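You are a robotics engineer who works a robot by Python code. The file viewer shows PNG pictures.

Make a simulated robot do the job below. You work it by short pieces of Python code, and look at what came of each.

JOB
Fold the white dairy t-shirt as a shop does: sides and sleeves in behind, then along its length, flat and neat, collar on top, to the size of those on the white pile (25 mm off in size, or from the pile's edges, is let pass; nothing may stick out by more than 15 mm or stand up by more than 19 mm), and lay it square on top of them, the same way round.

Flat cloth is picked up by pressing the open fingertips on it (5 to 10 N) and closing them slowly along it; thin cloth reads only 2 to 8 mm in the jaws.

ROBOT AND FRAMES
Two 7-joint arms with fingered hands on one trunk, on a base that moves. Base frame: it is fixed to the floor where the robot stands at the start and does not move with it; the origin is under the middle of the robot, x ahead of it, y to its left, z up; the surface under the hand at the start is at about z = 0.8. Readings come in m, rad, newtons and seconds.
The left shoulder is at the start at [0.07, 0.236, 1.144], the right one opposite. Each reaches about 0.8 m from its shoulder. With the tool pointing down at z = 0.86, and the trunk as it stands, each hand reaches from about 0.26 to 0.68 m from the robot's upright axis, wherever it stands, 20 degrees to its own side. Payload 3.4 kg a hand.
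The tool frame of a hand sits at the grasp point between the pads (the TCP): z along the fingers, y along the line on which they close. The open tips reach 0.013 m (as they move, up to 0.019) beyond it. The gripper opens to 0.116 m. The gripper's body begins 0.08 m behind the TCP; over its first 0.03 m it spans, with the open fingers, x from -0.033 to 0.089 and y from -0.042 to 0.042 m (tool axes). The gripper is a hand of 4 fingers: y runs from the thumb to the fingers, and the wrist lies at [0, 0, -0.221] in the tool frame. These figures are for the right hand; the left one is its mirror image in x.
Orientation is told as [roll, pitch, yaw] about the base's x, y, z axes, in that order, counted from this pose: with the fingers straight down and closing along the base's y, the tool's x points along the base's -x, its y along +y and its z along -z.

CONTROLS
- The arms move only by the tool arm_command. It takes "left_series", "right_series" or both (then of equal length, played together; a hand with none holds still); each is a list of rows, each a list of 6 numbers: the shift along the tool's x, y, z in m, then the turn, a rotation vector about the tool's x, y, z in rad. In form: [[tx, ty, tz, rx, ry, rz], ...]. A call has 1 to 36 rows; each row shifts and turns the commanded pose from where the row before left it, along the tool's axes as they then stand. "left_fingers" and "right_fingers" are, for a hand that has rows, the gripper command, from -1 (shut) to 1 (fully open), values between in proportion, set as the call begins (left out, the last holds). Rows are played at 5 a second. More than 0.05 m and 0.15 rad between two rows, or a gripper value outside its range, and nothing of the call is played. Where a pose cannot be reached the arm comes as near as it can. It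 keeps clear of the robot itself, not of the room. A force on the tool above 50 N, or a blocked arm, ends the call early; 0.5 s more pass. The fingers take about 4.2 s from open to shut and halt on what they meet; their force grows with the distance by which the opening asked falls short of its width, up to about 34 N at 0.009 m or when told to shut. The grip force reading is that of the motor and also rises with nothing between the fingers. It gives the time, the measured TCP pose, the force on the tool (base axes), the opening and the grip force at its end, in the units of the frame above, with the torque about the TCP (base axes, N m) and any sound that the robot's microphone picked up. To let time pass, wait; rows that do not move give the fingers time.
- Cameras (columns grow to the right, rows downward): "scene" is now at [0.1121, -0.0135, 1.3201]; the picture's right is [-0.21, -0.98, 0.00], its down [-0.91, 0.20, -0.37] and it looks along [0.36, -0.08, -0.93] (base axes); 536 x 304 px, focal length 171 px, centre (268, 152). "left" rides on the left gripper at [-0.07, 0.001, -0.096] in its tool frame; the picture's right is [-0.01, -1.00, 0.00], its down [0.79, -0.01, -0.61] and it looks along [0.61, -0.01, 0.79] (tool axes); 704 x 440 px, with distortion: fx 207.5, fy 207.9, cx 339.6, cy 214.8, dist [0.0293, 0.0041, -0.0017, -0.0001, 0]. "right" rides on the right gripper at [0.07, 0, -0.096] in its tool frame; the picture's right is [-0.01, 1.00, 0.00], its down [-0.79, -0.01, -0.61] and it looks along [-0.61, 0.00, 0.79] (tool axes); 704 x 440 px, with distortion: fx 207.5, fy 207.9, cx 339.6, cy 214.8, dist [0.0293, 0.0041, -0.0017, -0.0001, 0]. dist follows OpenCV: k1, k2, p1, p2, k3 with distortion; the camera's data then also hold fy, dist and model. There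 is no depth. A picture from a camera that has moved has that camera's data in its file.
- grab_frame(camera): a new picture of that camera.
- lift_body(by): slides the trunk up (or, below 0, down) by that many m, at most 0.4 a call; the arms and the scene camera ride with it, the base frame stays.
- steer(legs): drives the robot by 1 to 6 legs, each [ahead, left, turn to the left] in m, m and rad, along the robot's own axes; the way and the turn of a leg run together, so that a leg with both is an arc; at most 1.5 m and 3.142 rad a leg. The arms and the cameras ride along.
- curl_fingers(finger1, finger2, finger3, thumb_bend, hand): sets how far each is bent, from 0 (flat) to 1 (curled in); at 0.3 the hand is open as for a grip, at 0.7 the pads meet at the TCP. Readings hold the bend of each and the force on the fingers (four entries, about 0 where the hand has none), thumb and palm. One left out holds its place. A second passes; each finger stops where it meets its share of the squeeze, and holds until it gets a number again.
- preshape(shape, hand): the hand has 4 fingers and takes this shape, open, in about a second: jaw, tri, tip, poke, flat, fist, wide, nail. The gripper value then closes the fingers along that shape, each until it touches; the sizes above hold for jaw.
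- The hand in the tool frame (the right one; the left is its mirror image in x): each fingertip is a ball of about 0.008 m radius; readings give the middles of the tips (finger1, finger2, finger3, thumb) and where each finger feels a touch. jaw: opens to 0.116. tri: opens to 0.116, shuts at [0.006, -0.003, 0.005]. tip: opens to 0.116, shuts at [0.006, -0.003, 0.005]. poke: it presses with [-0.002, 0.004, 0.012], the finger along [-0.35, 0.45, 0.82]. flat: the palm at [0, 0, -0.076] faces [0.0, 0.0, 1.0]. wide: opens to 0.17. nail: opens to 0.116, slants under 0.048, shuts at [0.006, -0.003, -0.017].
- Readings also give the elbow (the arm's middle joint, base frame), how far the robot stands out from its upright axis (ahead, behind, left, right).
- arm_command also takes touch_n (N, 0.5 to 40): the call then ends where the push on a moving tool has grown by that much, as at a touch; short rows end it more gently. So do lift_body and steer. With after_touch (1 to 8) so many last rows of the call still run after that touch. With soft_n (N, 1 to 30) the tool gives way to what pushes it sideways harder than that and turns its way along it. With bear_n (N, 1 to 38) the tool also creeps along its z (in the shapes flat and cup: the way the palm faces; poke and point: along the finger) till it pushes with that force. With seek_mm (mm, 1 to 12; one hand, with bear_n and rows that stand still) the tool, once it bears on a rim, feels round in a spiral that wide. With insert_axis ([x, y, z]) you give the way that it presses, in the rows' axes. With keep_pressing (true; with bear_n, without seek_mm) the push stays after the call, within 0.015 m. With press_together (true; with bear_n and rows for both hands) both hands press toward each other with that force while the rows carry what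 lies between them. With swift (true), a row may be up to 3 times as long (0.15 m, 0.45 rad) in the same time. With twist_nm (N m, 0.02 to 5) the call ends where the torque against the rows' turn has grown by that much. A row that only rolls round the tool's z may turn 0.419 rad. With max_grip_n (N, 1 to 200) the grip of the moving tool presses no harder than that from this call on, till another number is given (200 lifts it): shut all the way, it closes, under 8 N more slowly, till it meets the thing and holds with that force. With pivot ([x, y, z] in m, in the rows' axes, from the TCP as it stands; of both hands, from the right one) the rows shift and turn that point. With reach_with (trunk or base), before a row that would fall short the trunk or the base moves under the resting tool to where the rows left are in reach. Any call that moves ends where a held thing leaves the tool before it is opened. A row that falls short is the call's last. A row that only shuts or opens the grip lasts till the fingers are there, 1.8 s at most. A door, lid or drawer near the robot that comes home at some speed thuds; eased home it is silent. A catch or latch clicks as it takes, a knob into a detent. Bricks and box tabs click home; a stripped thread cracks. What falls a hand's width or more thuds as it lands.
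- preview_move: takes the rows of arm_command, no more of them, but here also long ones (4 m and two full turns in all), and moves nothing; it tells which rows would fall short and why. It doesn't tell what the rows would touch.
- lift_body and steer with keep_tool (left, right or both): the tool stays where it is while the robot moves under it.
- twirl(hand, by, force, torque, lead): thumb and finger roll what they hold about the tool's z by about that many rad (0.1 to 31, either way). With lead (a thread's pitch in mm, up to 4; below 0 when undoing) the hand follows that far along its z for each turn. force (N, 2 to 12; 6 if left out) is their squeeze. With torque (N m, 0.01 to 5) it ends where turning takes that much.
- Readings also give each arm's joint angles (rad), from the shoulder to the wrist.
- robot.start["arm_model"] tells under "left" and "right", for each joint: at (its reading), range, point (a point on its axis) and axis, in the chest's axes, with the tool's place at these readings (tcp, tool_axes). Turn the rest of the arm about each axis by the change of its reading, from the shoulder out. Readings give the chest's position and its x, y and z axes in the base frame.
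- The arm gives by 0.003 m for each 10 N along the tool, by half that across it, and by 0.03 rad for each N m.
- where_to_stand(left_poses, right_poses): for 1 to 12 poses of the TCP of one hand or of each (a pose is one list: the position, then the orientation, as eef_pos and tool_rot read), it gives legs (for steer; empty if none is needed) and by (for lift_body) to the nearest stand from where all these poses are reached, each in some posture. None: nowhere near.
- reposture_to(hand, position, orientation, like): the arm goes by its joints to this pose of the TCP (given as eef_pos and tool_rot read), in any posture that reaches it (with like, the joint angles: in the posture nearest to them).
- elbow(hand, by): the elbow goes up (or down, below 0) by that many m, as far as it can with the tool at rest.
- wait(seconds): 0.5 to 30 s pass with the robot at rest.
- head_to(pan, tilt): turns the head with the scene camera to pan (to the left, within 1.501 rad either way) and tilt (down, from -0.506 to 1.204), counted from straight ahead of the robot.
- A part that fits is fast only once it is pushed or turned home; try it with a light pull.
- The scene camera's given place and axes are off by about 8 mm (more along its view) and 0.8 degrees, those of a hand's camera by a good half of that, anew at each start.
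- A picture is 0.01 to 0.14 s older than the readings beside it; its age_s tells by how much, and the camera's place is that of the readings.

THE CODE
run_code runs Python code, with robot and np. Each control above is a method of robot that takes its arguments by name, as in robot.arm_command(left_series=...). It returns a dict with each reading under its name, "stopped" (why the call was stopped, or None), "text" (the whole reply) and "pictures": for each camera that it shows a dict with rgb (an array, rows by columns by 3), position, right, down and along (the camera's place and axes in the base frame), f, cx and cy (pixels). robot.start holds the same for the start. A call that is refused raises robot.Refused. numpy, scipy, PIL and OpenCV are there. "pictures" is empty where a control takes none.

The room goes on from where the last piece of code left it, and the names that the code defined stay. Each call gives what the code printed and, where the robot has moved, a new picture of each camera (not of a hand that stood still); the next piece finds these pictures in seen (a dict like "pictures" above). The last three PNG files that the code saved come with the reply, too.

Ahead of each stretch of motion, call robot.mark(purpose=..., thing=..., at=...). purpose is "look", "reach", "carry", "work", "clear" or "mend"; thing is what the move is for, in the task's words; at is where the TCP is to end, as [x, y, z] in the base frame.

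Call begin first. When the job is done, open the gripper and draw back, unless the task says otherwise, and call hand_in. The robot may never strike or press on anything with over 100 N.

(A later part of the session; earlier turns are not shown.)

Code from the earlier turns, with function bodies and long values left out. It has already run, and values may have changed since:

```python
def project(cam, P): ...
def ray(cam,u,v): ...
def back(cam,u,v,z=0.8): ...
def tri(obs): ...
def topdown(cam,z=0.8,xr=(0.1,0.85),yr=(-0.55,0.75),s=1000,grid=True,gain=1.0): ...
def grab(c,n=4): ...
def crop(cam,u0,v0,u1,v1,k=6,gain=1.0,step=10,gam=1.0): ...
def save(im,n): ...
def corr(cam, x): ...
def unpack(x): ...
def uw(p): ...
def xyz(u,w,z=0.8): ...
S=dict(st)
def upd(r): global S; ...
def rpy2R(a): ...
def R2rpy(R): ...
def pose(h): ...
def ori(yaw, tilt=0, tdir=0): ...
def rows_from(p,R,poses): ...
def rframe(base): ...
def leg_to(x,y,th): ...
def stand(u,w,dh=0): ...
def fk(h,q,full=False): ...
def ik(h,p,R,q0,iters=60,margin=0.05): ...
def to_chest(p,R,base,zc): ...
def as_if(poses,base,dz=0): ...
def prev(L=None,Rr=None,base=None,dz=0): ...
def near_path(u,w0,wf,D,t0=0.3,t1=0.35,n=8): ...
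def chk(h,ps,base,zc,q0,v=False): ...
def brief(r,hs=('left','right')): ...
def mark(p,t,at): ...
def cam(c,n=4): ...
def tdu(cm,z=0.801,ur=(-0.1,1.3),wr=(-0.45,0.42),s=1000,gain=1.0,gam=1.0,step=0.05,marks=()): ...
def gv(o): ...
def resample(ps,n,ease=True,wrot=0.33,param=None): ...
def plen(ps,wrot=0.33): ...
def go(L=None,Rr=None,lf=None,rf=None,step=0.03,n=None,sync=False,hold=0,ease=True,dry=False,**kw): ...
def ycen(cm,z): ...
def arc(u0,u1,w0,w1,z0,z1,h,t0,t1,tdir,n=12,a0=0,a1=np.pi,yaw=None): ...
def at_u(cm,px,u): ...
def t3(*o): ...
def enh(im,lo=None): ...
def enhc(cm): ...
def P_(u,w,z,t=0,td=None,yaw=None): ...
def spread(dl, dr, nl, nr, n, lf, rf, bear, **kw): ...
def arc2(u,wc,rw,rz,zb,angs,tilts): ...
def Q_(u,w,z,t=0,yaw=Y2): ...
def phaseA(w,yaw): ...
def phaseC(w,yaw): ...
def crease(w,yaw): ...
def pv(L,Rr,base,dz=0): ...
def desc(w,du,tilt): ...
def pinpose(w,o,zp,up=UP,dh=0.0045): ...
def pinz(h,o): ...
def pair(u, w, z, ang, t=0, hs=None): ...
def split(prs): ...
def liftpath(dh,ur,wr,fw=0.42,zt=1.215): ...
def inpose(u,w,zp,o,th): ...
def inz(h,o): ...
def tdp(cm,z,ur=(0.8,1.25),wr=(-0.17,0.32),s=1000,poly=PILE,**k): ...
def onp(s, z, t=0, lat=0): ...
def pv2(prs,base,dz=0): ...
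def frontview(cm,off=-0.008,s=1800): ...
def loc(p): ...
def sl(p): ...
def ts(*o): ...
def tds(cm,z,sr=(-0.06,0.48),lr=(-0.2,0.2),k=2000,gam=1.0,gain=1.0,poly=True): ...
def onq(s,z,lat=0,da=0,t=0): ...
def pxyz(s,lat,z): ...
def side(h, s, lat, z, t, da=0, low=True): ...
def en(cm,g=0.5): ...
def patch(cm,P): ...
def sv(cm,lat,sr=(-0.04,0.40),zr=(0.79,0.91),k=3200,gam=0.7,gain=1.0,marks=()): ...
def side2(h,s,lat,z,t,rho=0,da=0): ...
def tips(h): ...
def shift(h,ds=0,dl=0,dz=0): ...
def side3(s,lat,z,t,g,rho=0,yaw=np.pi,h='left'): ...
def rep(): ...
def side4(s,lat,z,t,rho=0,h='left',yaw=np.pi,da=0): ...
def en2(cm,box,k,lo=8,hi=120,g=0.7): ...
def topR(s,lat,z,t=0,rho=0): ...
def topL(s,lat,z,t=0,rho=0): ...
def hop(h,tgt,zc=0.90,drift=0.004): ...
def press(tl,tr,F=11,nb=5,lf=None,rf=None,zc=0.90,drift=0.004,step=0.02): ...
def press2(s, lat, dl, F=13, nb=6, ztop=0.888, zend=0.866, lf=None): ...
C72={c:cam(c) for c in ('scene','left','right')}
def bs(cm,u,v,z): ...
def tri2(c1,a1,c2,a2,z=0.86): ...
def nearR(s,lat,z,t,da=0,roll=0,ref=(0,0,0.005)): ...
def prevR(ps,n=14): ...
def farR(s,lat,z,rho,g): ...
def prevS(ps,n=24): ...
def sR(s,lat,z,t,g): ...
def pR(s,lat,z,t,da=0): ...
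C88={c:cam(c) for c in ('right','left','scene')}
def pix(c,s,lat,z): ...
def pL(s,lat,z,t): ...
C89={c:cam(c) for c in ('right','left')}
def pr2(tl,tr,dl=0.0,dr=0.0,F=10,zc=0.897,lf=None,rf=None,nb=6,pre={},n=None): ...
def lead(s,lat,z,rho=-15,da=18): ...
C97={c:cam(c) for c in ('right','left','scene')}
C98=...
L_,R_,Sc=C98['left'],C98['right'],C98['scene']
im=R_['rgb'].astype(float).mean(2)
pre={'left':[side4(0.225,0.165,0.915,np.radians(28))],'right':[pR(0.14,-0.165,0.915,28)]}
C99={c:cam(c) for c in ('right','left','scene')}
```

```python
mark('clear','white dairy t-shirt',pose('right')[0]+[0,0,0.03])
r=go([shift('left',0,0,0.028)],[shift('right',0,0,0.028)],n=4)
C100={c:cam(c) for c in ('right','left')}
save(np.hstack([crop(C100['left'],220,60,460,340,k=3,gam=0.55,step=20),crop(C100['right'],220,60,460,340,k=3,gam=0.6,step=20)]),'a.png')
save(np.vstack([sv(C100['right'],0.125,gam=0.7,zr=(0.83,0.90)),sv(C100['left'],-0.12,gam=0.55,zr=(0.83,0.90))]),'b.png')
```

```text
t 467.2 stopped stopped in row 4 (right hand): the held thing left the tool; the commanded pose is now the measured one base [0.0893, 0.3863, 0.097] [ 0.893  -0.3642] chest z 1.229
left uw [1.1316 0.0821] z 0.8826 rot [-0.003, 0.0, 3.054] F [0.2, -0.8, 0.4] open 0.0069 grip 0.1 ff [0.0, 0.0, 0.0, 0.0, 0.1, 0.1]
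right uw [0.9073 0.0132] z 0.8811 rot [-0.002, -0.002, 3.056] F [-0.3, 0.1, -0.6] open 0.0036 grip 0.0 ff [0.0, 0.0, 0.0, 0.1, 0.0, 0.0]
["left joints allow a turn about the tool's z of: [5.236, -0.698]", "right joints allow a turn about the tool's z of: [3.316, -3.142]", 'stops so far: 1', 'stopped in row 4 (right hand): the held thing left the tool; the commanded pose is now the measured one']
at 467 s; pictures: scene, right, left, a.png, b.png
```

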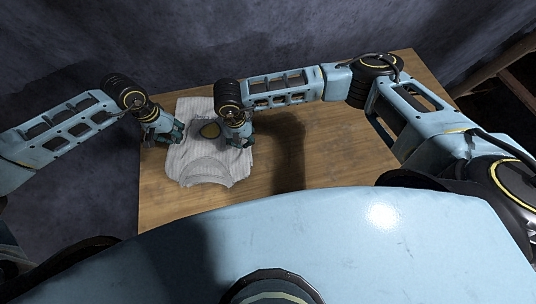

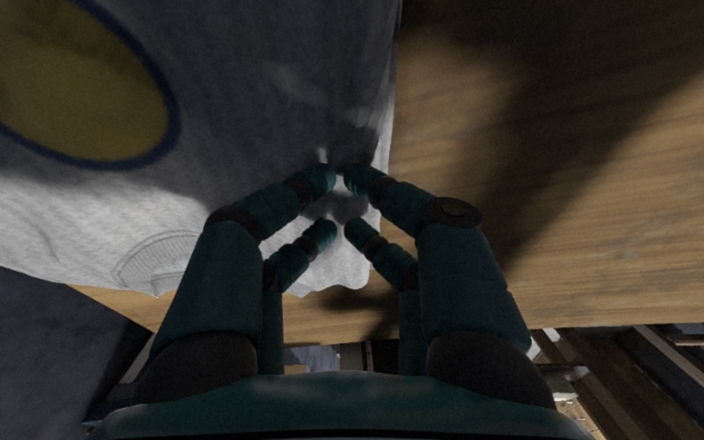

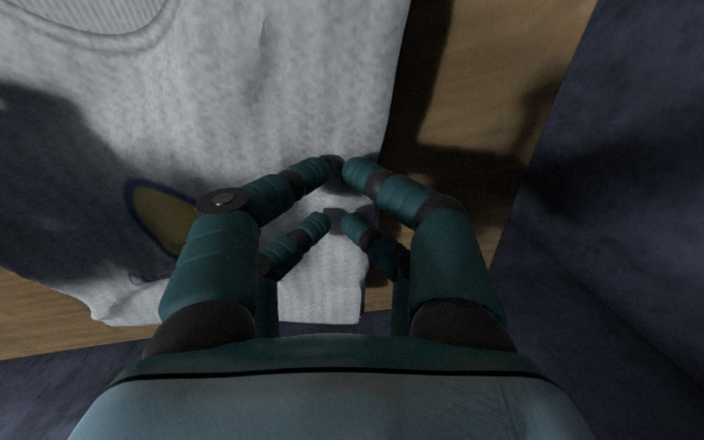

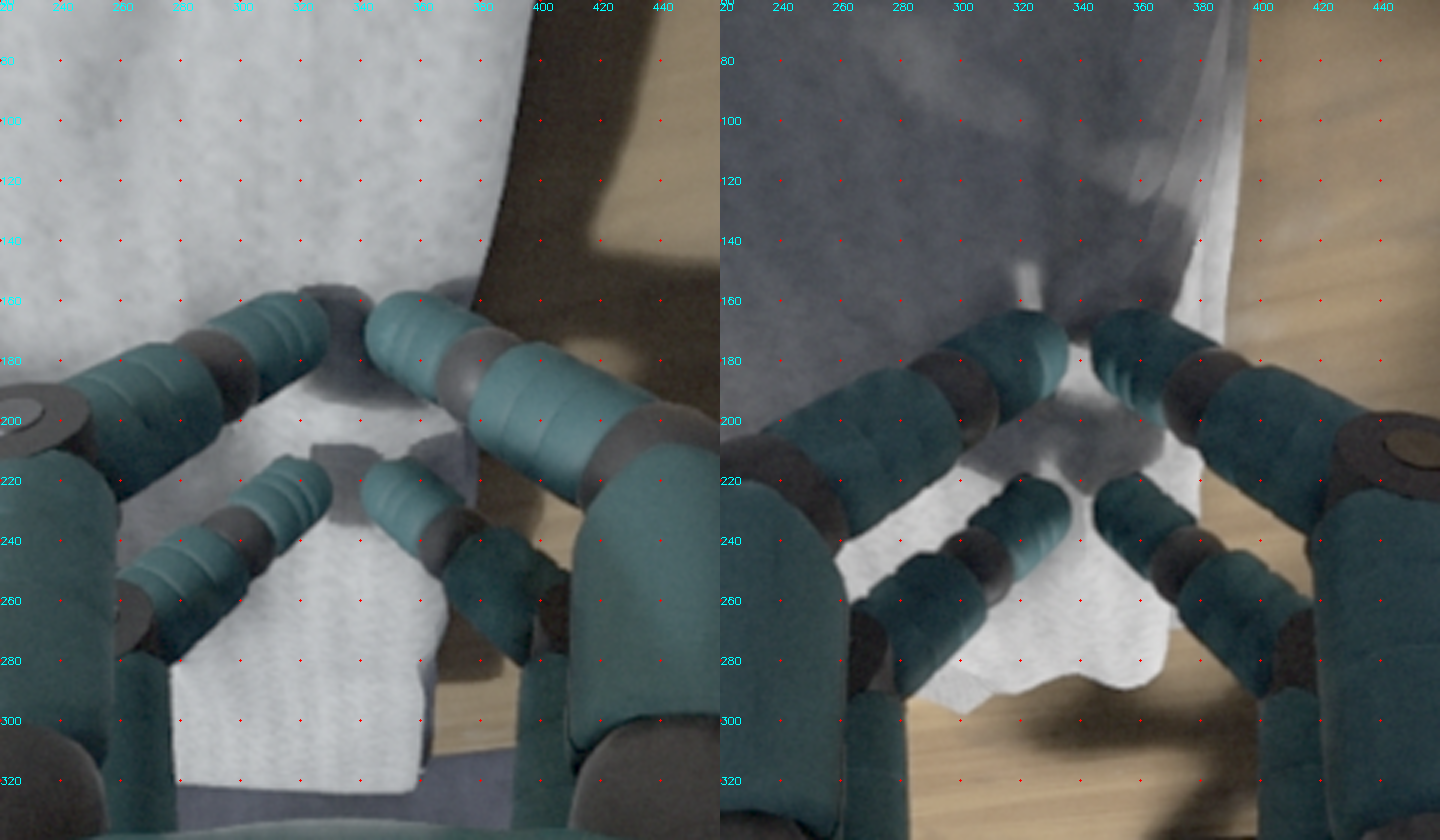

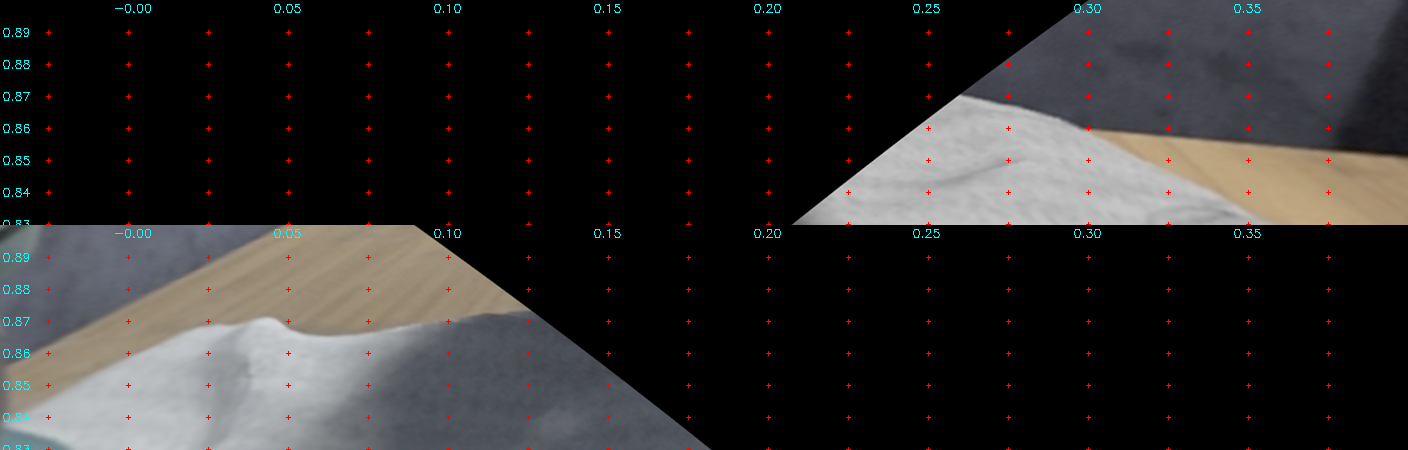

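```python
pr2((0.062,0.119,0.861),(0.128,-0.116,0.860),dl=0.001,dr=0.0,F=15,rf=gv(0.008),n=9,nb=10,zc=0.897)
C101={c:cam(c) for c in ('right','left')}
save(np.hstack([tds(C101['left'],0.85,sr=(-0.03,0.36),lr=(0.06,0.17),k=3400,gam=0.55),tds(C101['right'],0.85,sr=(-0.03,0.36),lr=(-0.17,-0.06),k=3400,gam=0.7)]),'a.png')
```

```text
9 every row is in reach
t 469.7 stopped None base [0.0893, 0.3863, 0.097] [ 0.893  -0.3642] chest z 1.2291
left uw [1.1078 0.2013] z 0.8663 rot [0.002, 0.0, 3.063] F [0.0, -0.9, 1.5] open 0.0069 grip 0.0 ff [0.0, 0.0, 0.0, 0.1, 0.0, 0.0]
right uw [0.8912 0.0892] z 0.8659 rot [-0.002, -0.002, 3.058] F [-0.5, 0.4, 2.4] open 0.0078 grip 0.1 ff [0.0, 0.0, 0.0, 0.0, 0.0, 0.0]
["left joints allow a turn about the tool's z of: [4.887, -1.047]", "right joints allow a turn about the tool's z of: [3.665, -2.793]", 'stops so far: 1']
t 472.5 stopped None base [0.0893, 0.3863, 0.097] [ 0.893  -0.3642] chest z 1.2291
left uw [1.1071 0.2009] z 0.8601 rot [-0.002, 0.005, 3.061] F [0.6, 0.7, 16.3] open 0.0053 grip 0.1 ff [0.0, 0.1, 0.0, 0.0, 0.0, 0.1]
right uw [0.8911 0.0887] z 0.8603 rot [-0.005, 0.002, 3.058] F [0.1, 0.4, 14.1] open 0.0082 grip 0.1 ff [0.0, 0.1, 0.0, 0.1, 0.0, 0.0]
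left [[0.081, 0.108, 0.855], [0.042, 0.108, 0.855], [0.043, 0.129, 0.855], [0.081, 0.129, 0.854]]
right [[0.11, -0.128, 0.856], [0.148, -0.128, 0.854], [0.147, -0.104, 0.856], [0.11, -0.104, 0.855]]
at 472 s; pictures: scene, right, left, a.png
```

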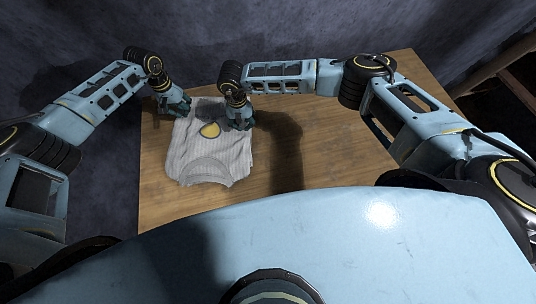

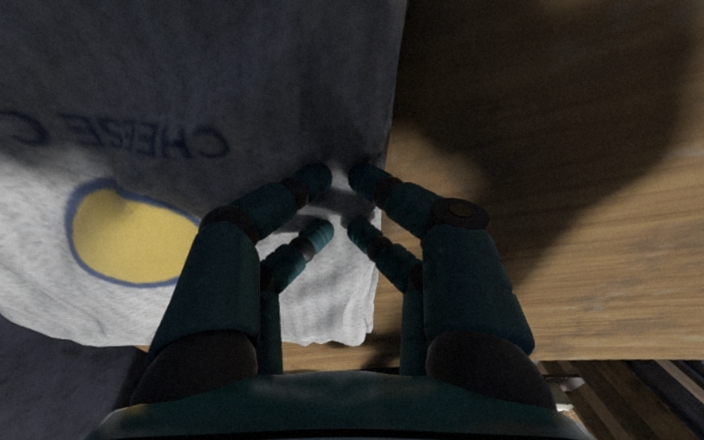

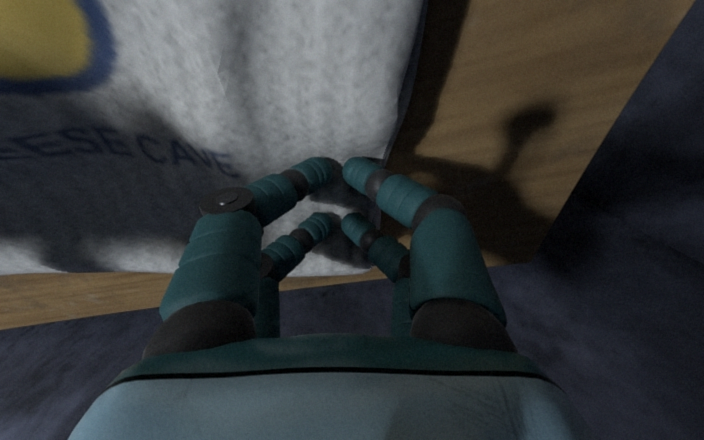

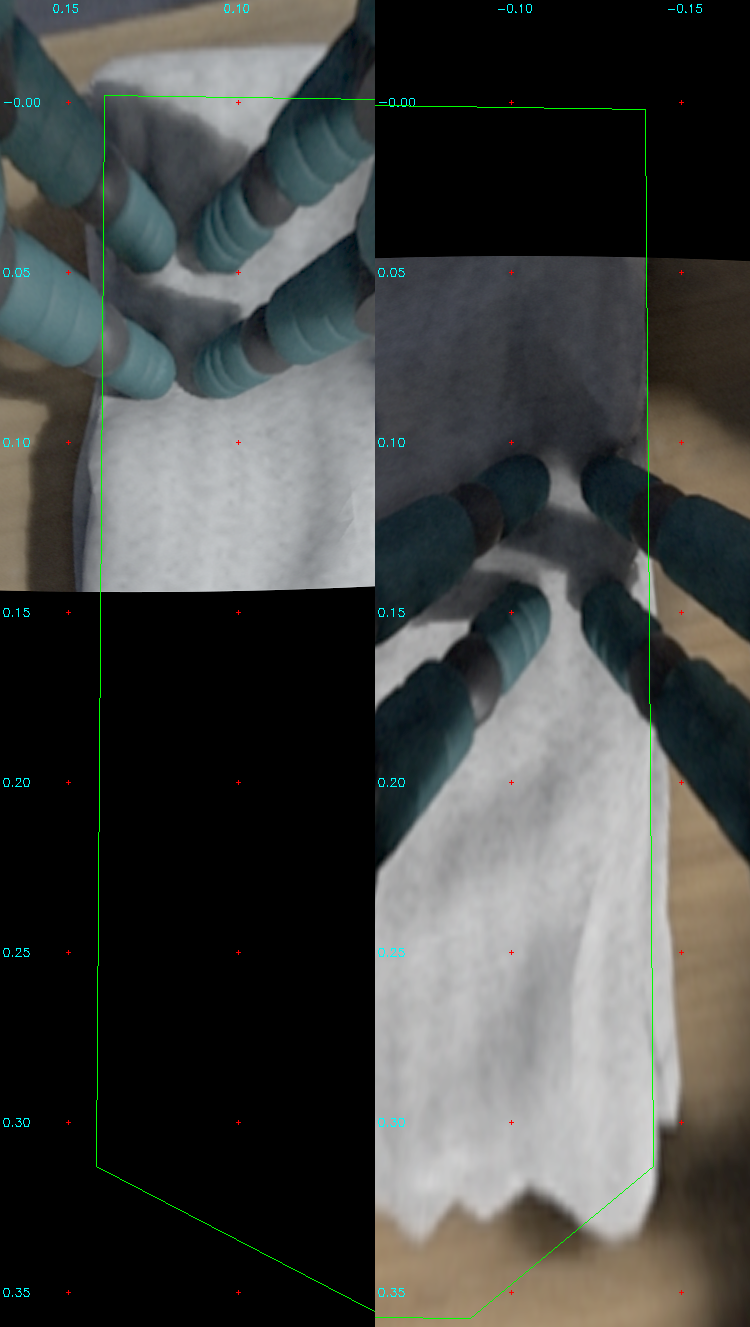

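```python
WR=[pR(0.11,-0.155,0.915,25),pR(0.085,-0.20,0.895,52)]
WL=[side4(0.14,0.16,0.915,np.radians(25)),side4(0.245,0.20,0.895,np.radians(52))]
mark('clear','white dairy t-shirt',WR[-1][0])
r=go([shift('left',0,0,0.036)],[shift('right',0,0,0.036)],n=4)
if not r['stopped'] and S['left_grip_force']<1 and S['right_grip_force']<1:
    r=go(WL,WR,n=20,dry=True)
    if 'every row' in r['text']:
        r=go(WL,WR,n=20,lf=1,rf=1)
        C102={c:cam(c,6) for c in ('right','left','scene')}
        for c in C102: print(c,sl(C102[c]['position']))
        save(np.vstack([sv(C102['right'],0.125,gam=0.7,zr=(0.83,0.90)),sv(C102['right'],-0.135,gam=0.7,zr=(0.80,0.89)),sv(C102['left'],-0.12,gam=0.55,zr=(0.83,0.90)),sv(C102['left'],0.14,gam=0.55,zr=(0.80,0.89))]),'a.png')
        save(np.hstack([crop(C102[c],190,0,410,330,k=4,gam=0.6,step=50) for c in ('left','right')]),'b.png')
        save(tds(C102['scene'],0.855,sr=(-0.04,0.40),lr=(-0.19,0.20),k=2800,gam=1.0),'c.png')
```

```text
t 473.9 stopped None base [0.0893, 0.3863, 0.097] [ 0.893  -0.3642] chest z 1.229
left uw [1.1071 0.2013] z 0.8898 rot [0.0, 0.0, 3.063] F [0.4, -0.7, 0.6] open 0.0076 grip 0.0 ff [0.1, 0.0, 0.1, 0.1, 0.0, 0.0]
right uw [0.8912 0.0887] z 0.89 rot [-0.002, -0.002, 3.056] F [-0.1, 0.3, -0.8] open 0.009 grip 0.1 ff [0.1, 0.1, 0.0, 0.0, 0.0, 0.1]
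["left joints allow a turn about the tool's z of: [4.887, -1.047]", "right joints allow a turn about the tool's z of: [3.665, -2.793]", 'stops so far: 1']
20 every row is in reach
t 478.7 stopped None base [0.0893, 0.3863, 0.097] [ 0.893  -0.3642] chest z 1.229
left uw [1.2279 0.0389] z 0.8973 rot [0.904, 0.002, 3.056] F [3.1, 1.0, -0.5] open 0.1151 grip 0.0 ff [0.1, 0.0, 0.0, 0.0, 0.1, 0.0]
right uw [0.7964 0.1147] z 0.8984 rot [-0.904, 0.005, 3.067] F [-1.6, 0.3, 1.4] open 0.1149 grip 0.2 ff [0.0, 0.0, 0.0, 0.1, 0.1, 0.0]
["left joints allow a turn about the tool's z of: [4.189, -1.92]", "right joints allow a turn about the tool's z of: [5.061, -1.92]", 'stops so far: 1']
right [ 0.0142 -0.2758  0.9564]
left [0.313 0.278 0.957]
scene [ 0.4608 -0.1947  1.4153]
at 479 s; pictures: scene, right, left, a.png, b.png, c.png
```

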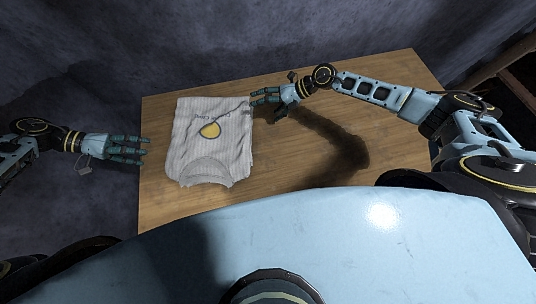

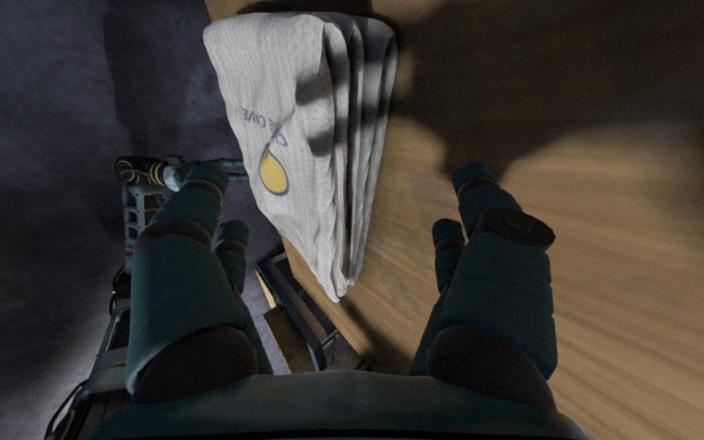

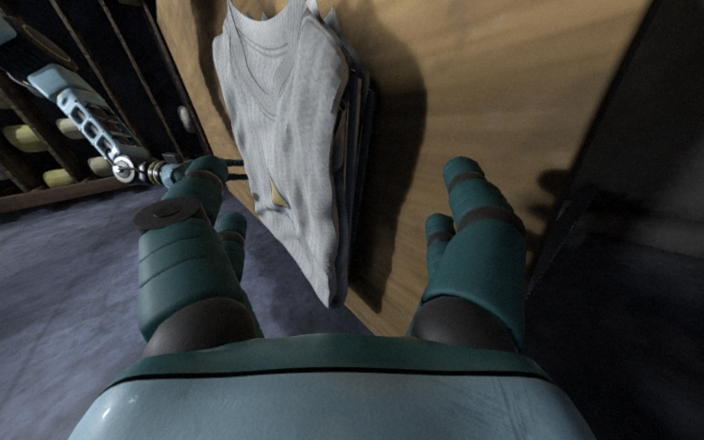

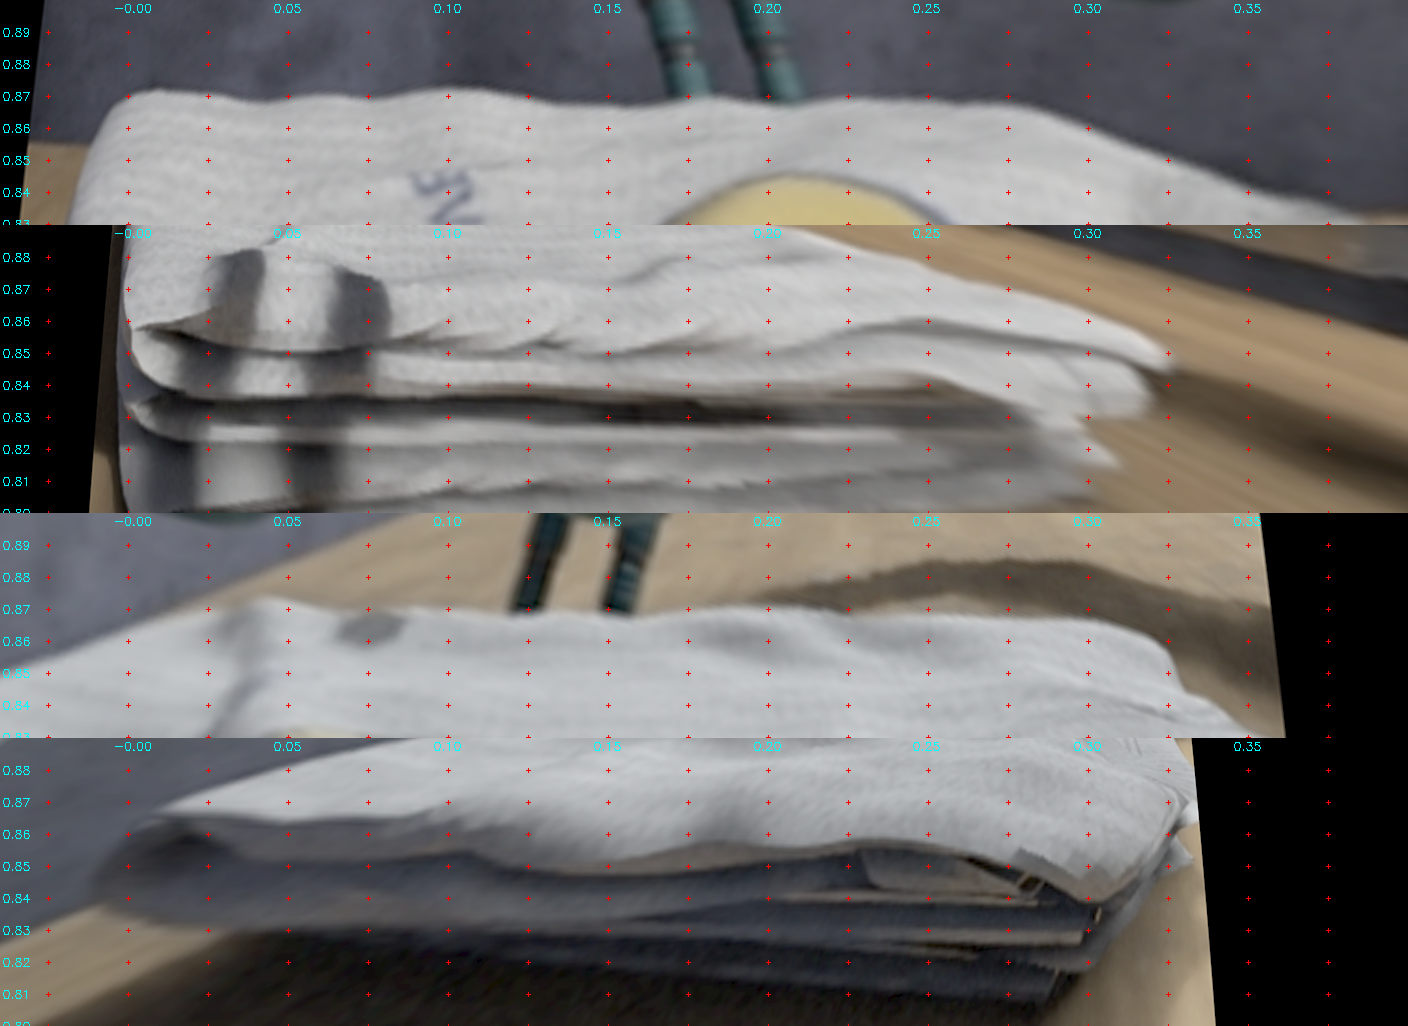

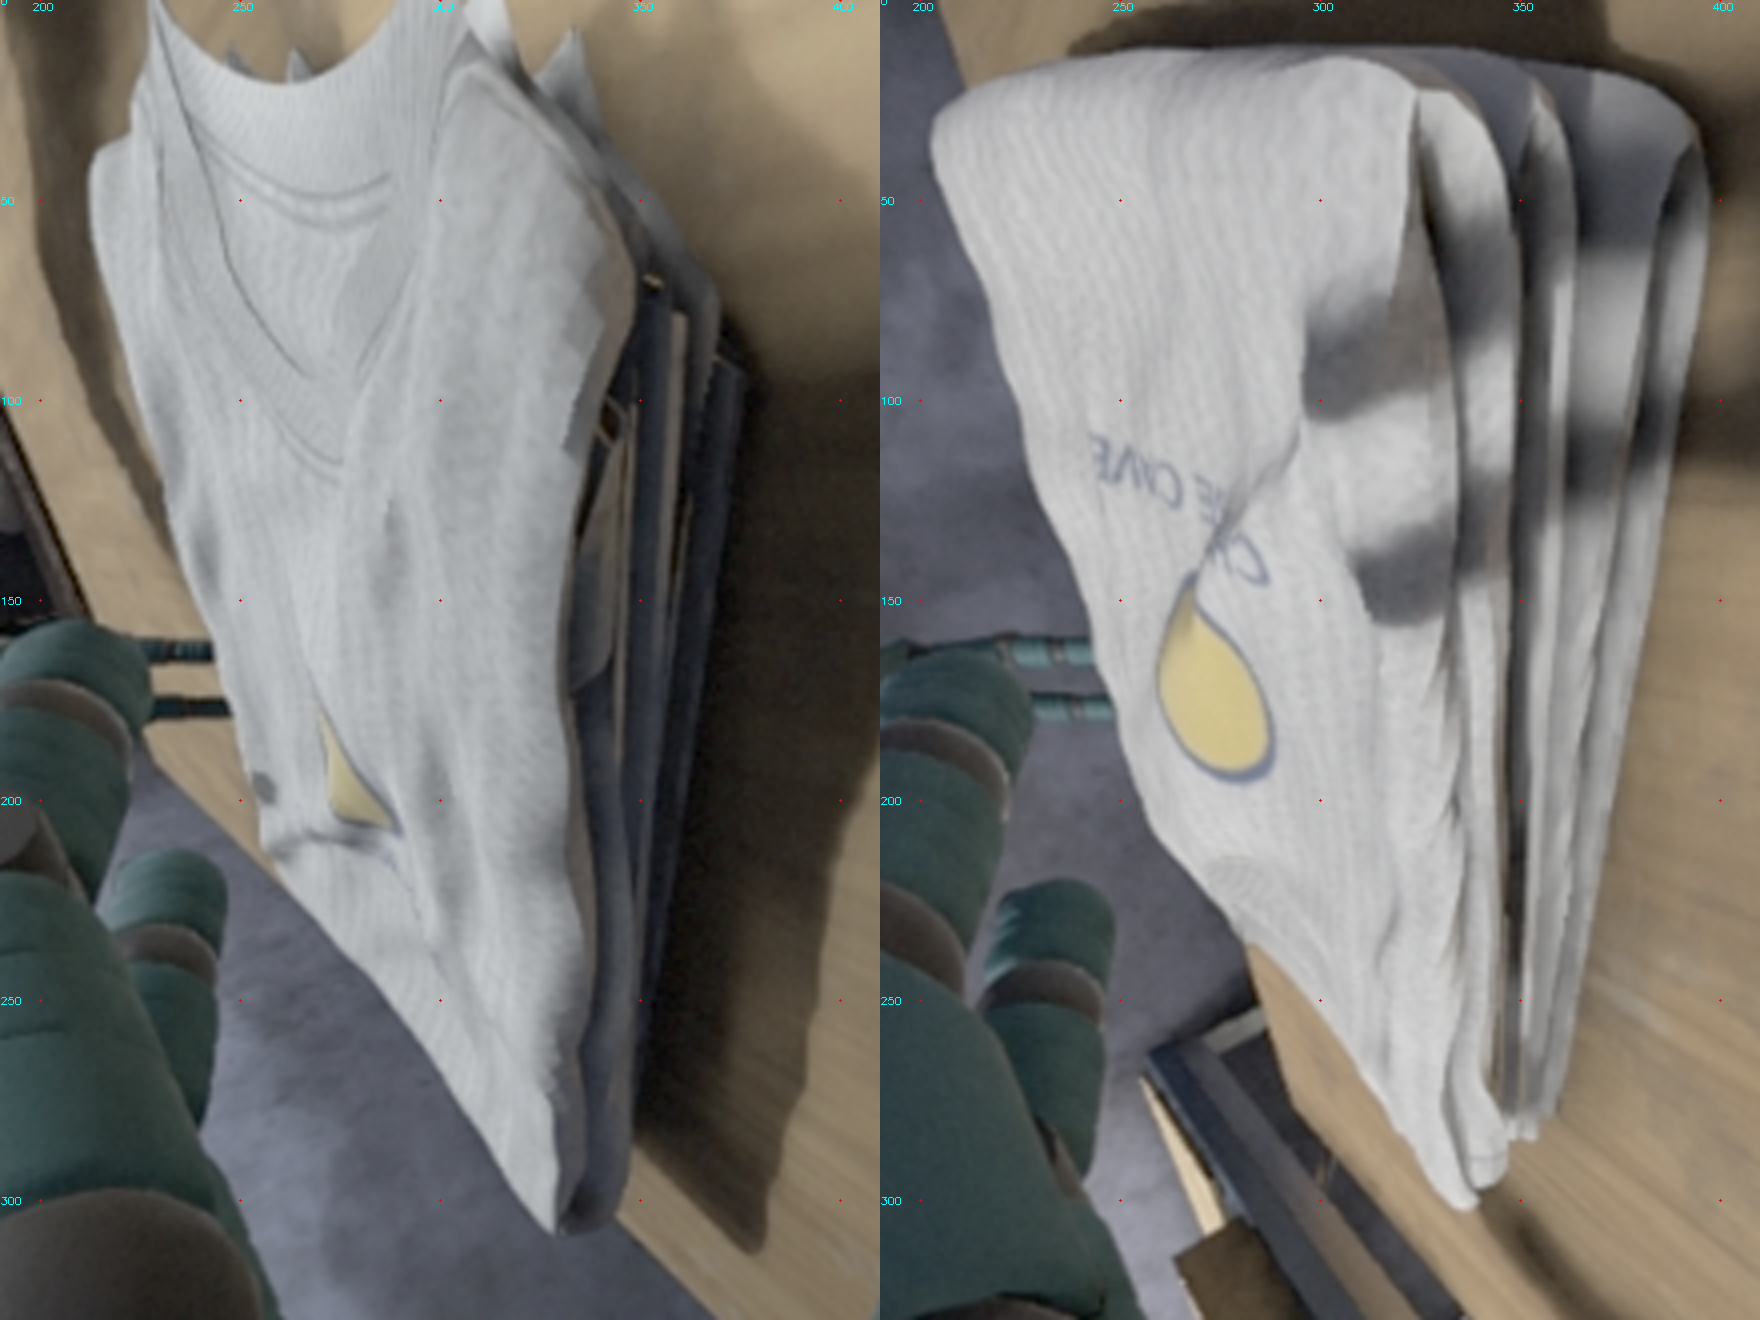

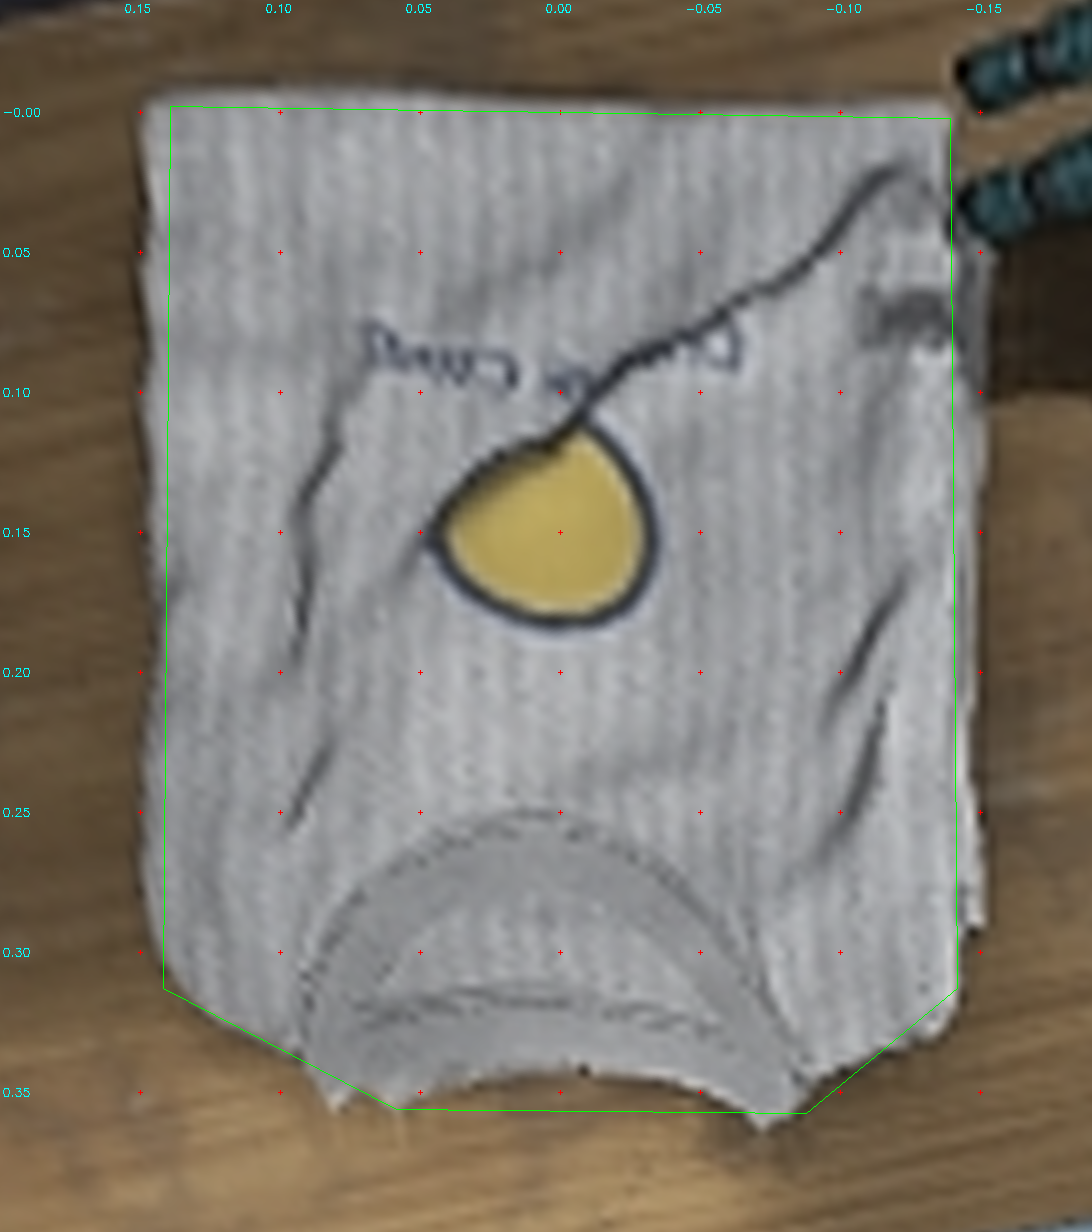

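```python
L_,R_,Sc=C102['left'],C102['right'],C102['scene']
print('hem corner',ts((R_,346,283),pix(Sc,0.291,-0.1525,0.855)))
save(crop(R_,315,230,375,310,k=14,gam=0.7,step=10),'a.png')
save(np.hstack([tds(c['scene'],0.845,sr=(0.12,0.36),lr=(-0.18,-0.10),k=5000,gam=1.0) for c in (C72,C88,C98,C102)]),'b.png')
save(np.hstack([tds(c['left'],0.843,sr=(-0.03,0.30),lr=(0.10,0.17),k=4000,gam=0.5) for c in (C89,C99,C100,C101)]),'c.png')
```

```text
hem corner (array([ 0.2822, -0.1451,  0.8353]), array([0.0064, 0.0064]))
at 479 s; pictures: a.png, b.png, c.png
```

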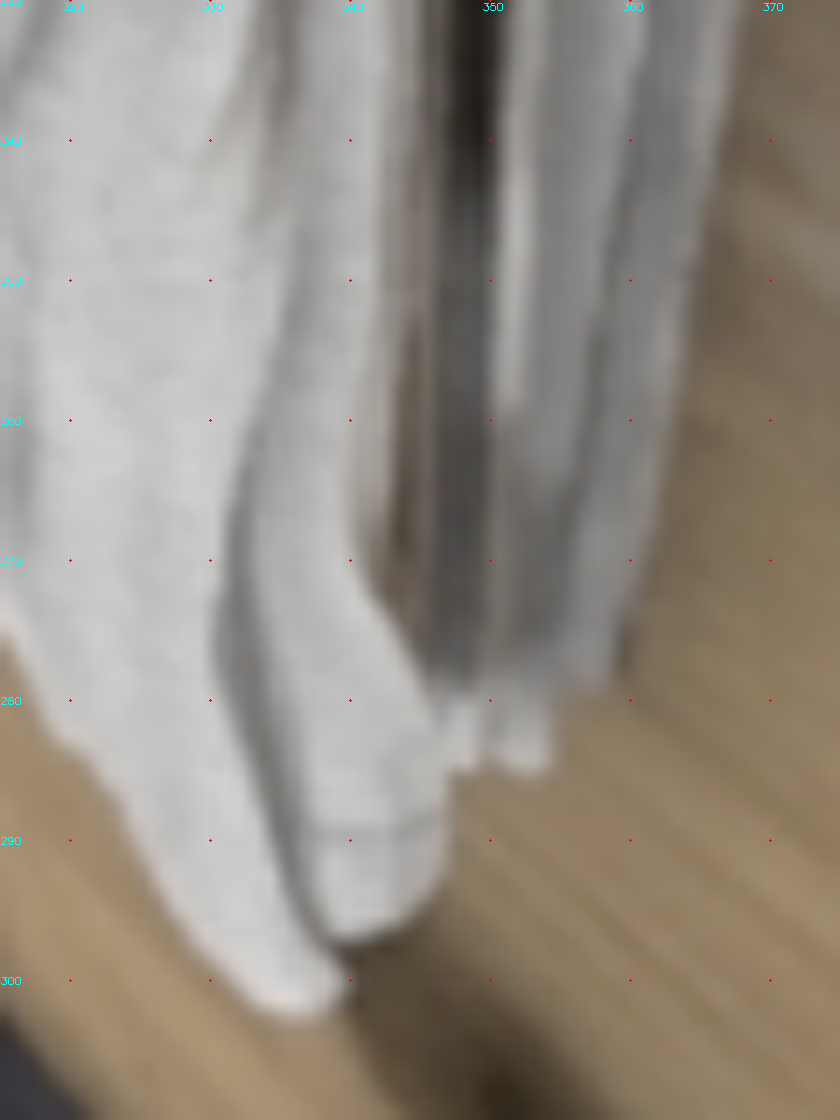

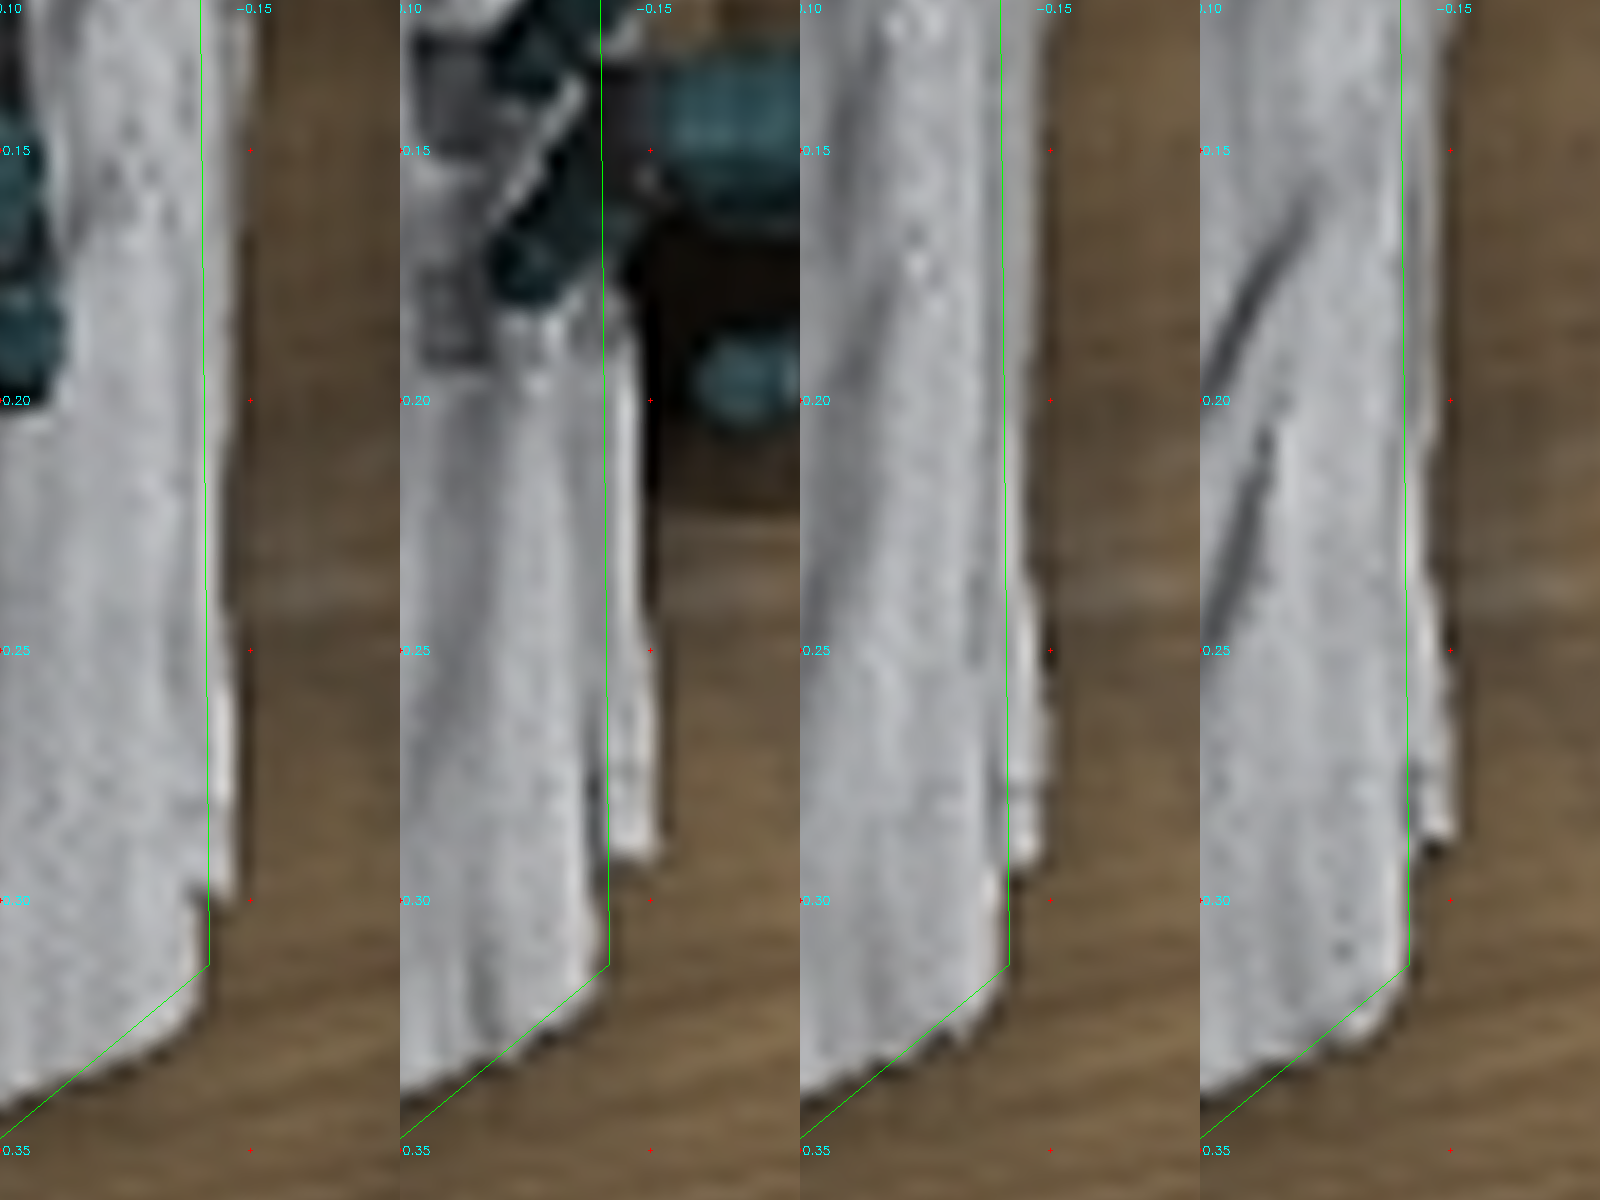

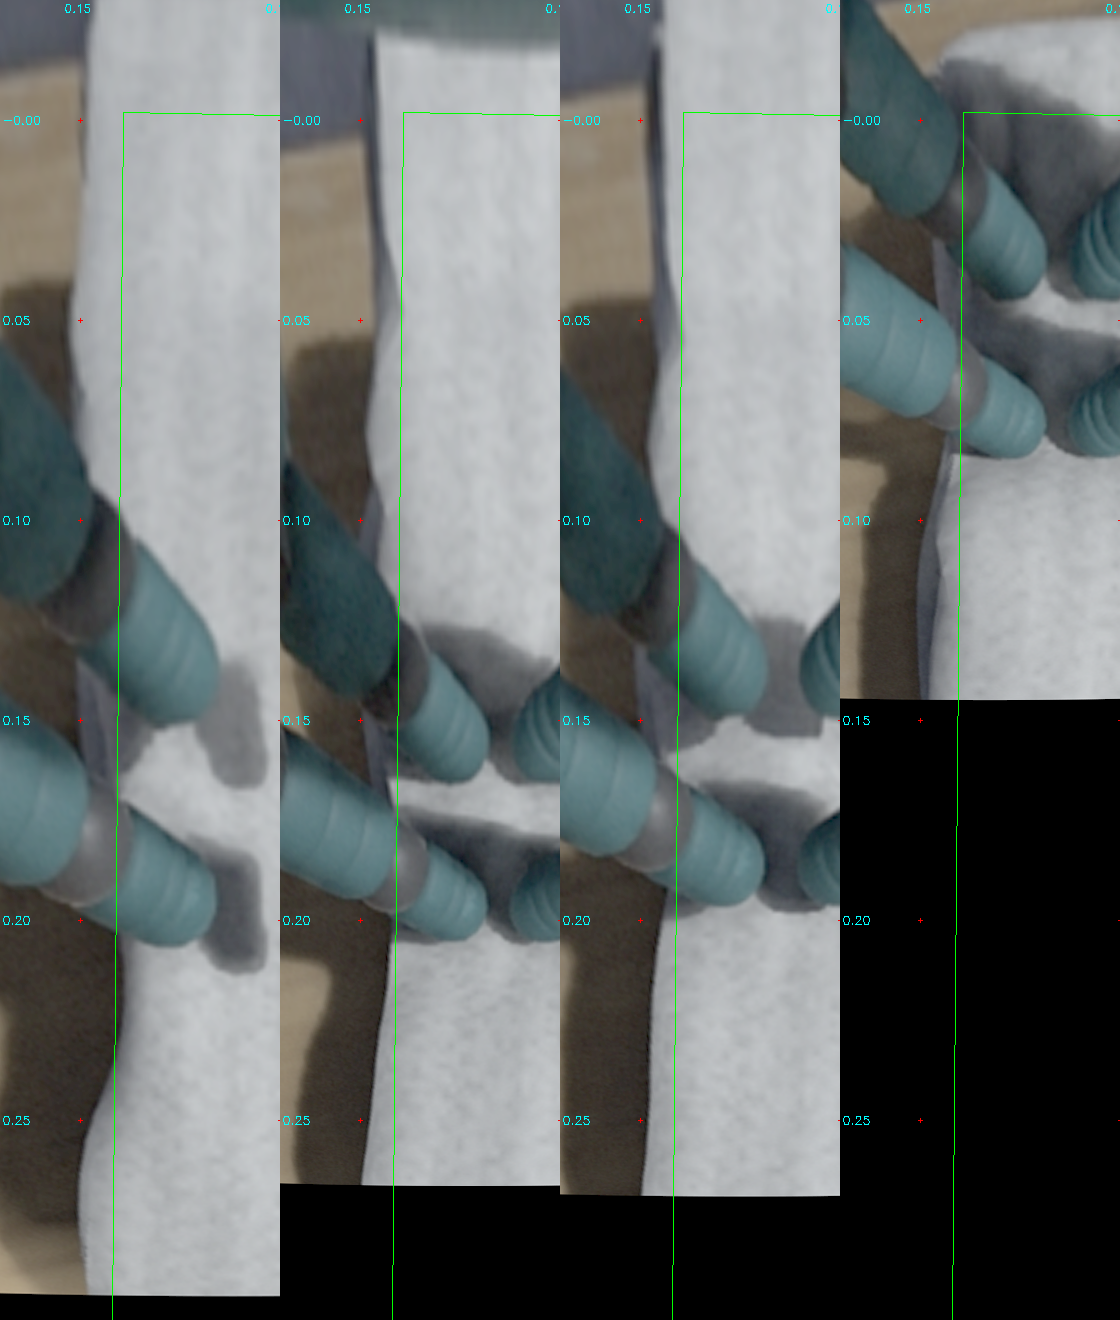

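```python
G5=0.055; T5=np.radians(52)
def sL(s,lat,z,t,g): return side3(s,lat,z,np.radians(t),g)
WL=[sL(0.127,0.168,0.840,52,G5)]; WR=[sR(0.262,-0.168,0.845,48,G5)]
r=go(WL+[sL(0.127,0.146,0.840,52,G5)],WR+[sR(0.262,-0.145,0.845,48,G5)],n=16,dry=True)
if 'every row' in r['text']:
    mark('reach','white dairy t-shirt',WR[-1][0])
    r=go(WL,WR,n=13,lf=gv(G5),rf=gv(G5),hold=2)
    FR0=np.array(S['right_mean force']); MR0=np.array(S['right_moment']); FL0=np.array(S['left_mean force']); ML0=np.array(S['left_moment'])
    print(tips('left'),tips('right'))
    C103={c:cam(c,6) for c in ('right','left')}
    save(np.hstack([crop(C103[c],280,20,480,330,k=4,gam=0.5,step=20) for c in ('left','right')]),'b.png')
    for c in C103: print(c,sl(C103[c]['position']))
    save(np.vstack([sv(C103['left'],0.149,gam=0.45,zr=(0.80,0.88)),sv(C103['right'],-0.150,gam=0.7,zr=(0.80,0.88))]),'a.png')
```

```text
16 every row is in reach
t 481.8 stopped None base [0.0893, 0.3863, 0.097] [ 0.893  -0.3642] chest z 1.2283
left uw [1.1519 0.1441] z 0.8712 rot [0.909, -0.002, 3.061] F [2.1, 1.3, -0.6] open 0.0548 grip 0.1 ff [0.0, 0.0, 0.1, 0.1, 0.0, 0.0]
right uw [ 0.887  -0.0479] z 0.876 rot [-0.839, -0.004, 3.054] F [-1.1, -0.5, 1.2] open 0.0546 grip 0.1 ff [0.1, 0.0, 0.0, 0.0, 0.0, 0.0]
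["left joints allow a turn about the tool's z of: [4.189, -1.92]", "right joints allow a turn about the tool's z of: [4.189, -3.84]", 'stops so far: 1']
[[0.1453 0.126  0.8961]
 [0.1075 0.1264 0.8974]
 [0.1082 0.1693 0.8407]
 [0.1462 0.1695 0.8409]] [[ 0.2432 -0.1682  0.8471]
 [ 0.2812 -0.168   0.8471]
 [ 0.2814 -0.121   0.8996]
 [ 0.2431 -0.1203  0.8997]]
right [ 0.1921 -0.2168  0.938 ]
left [0.1948 0.2249 0.9309]
at 482 s; pictures: scene, right, left, b.png, a.png
```

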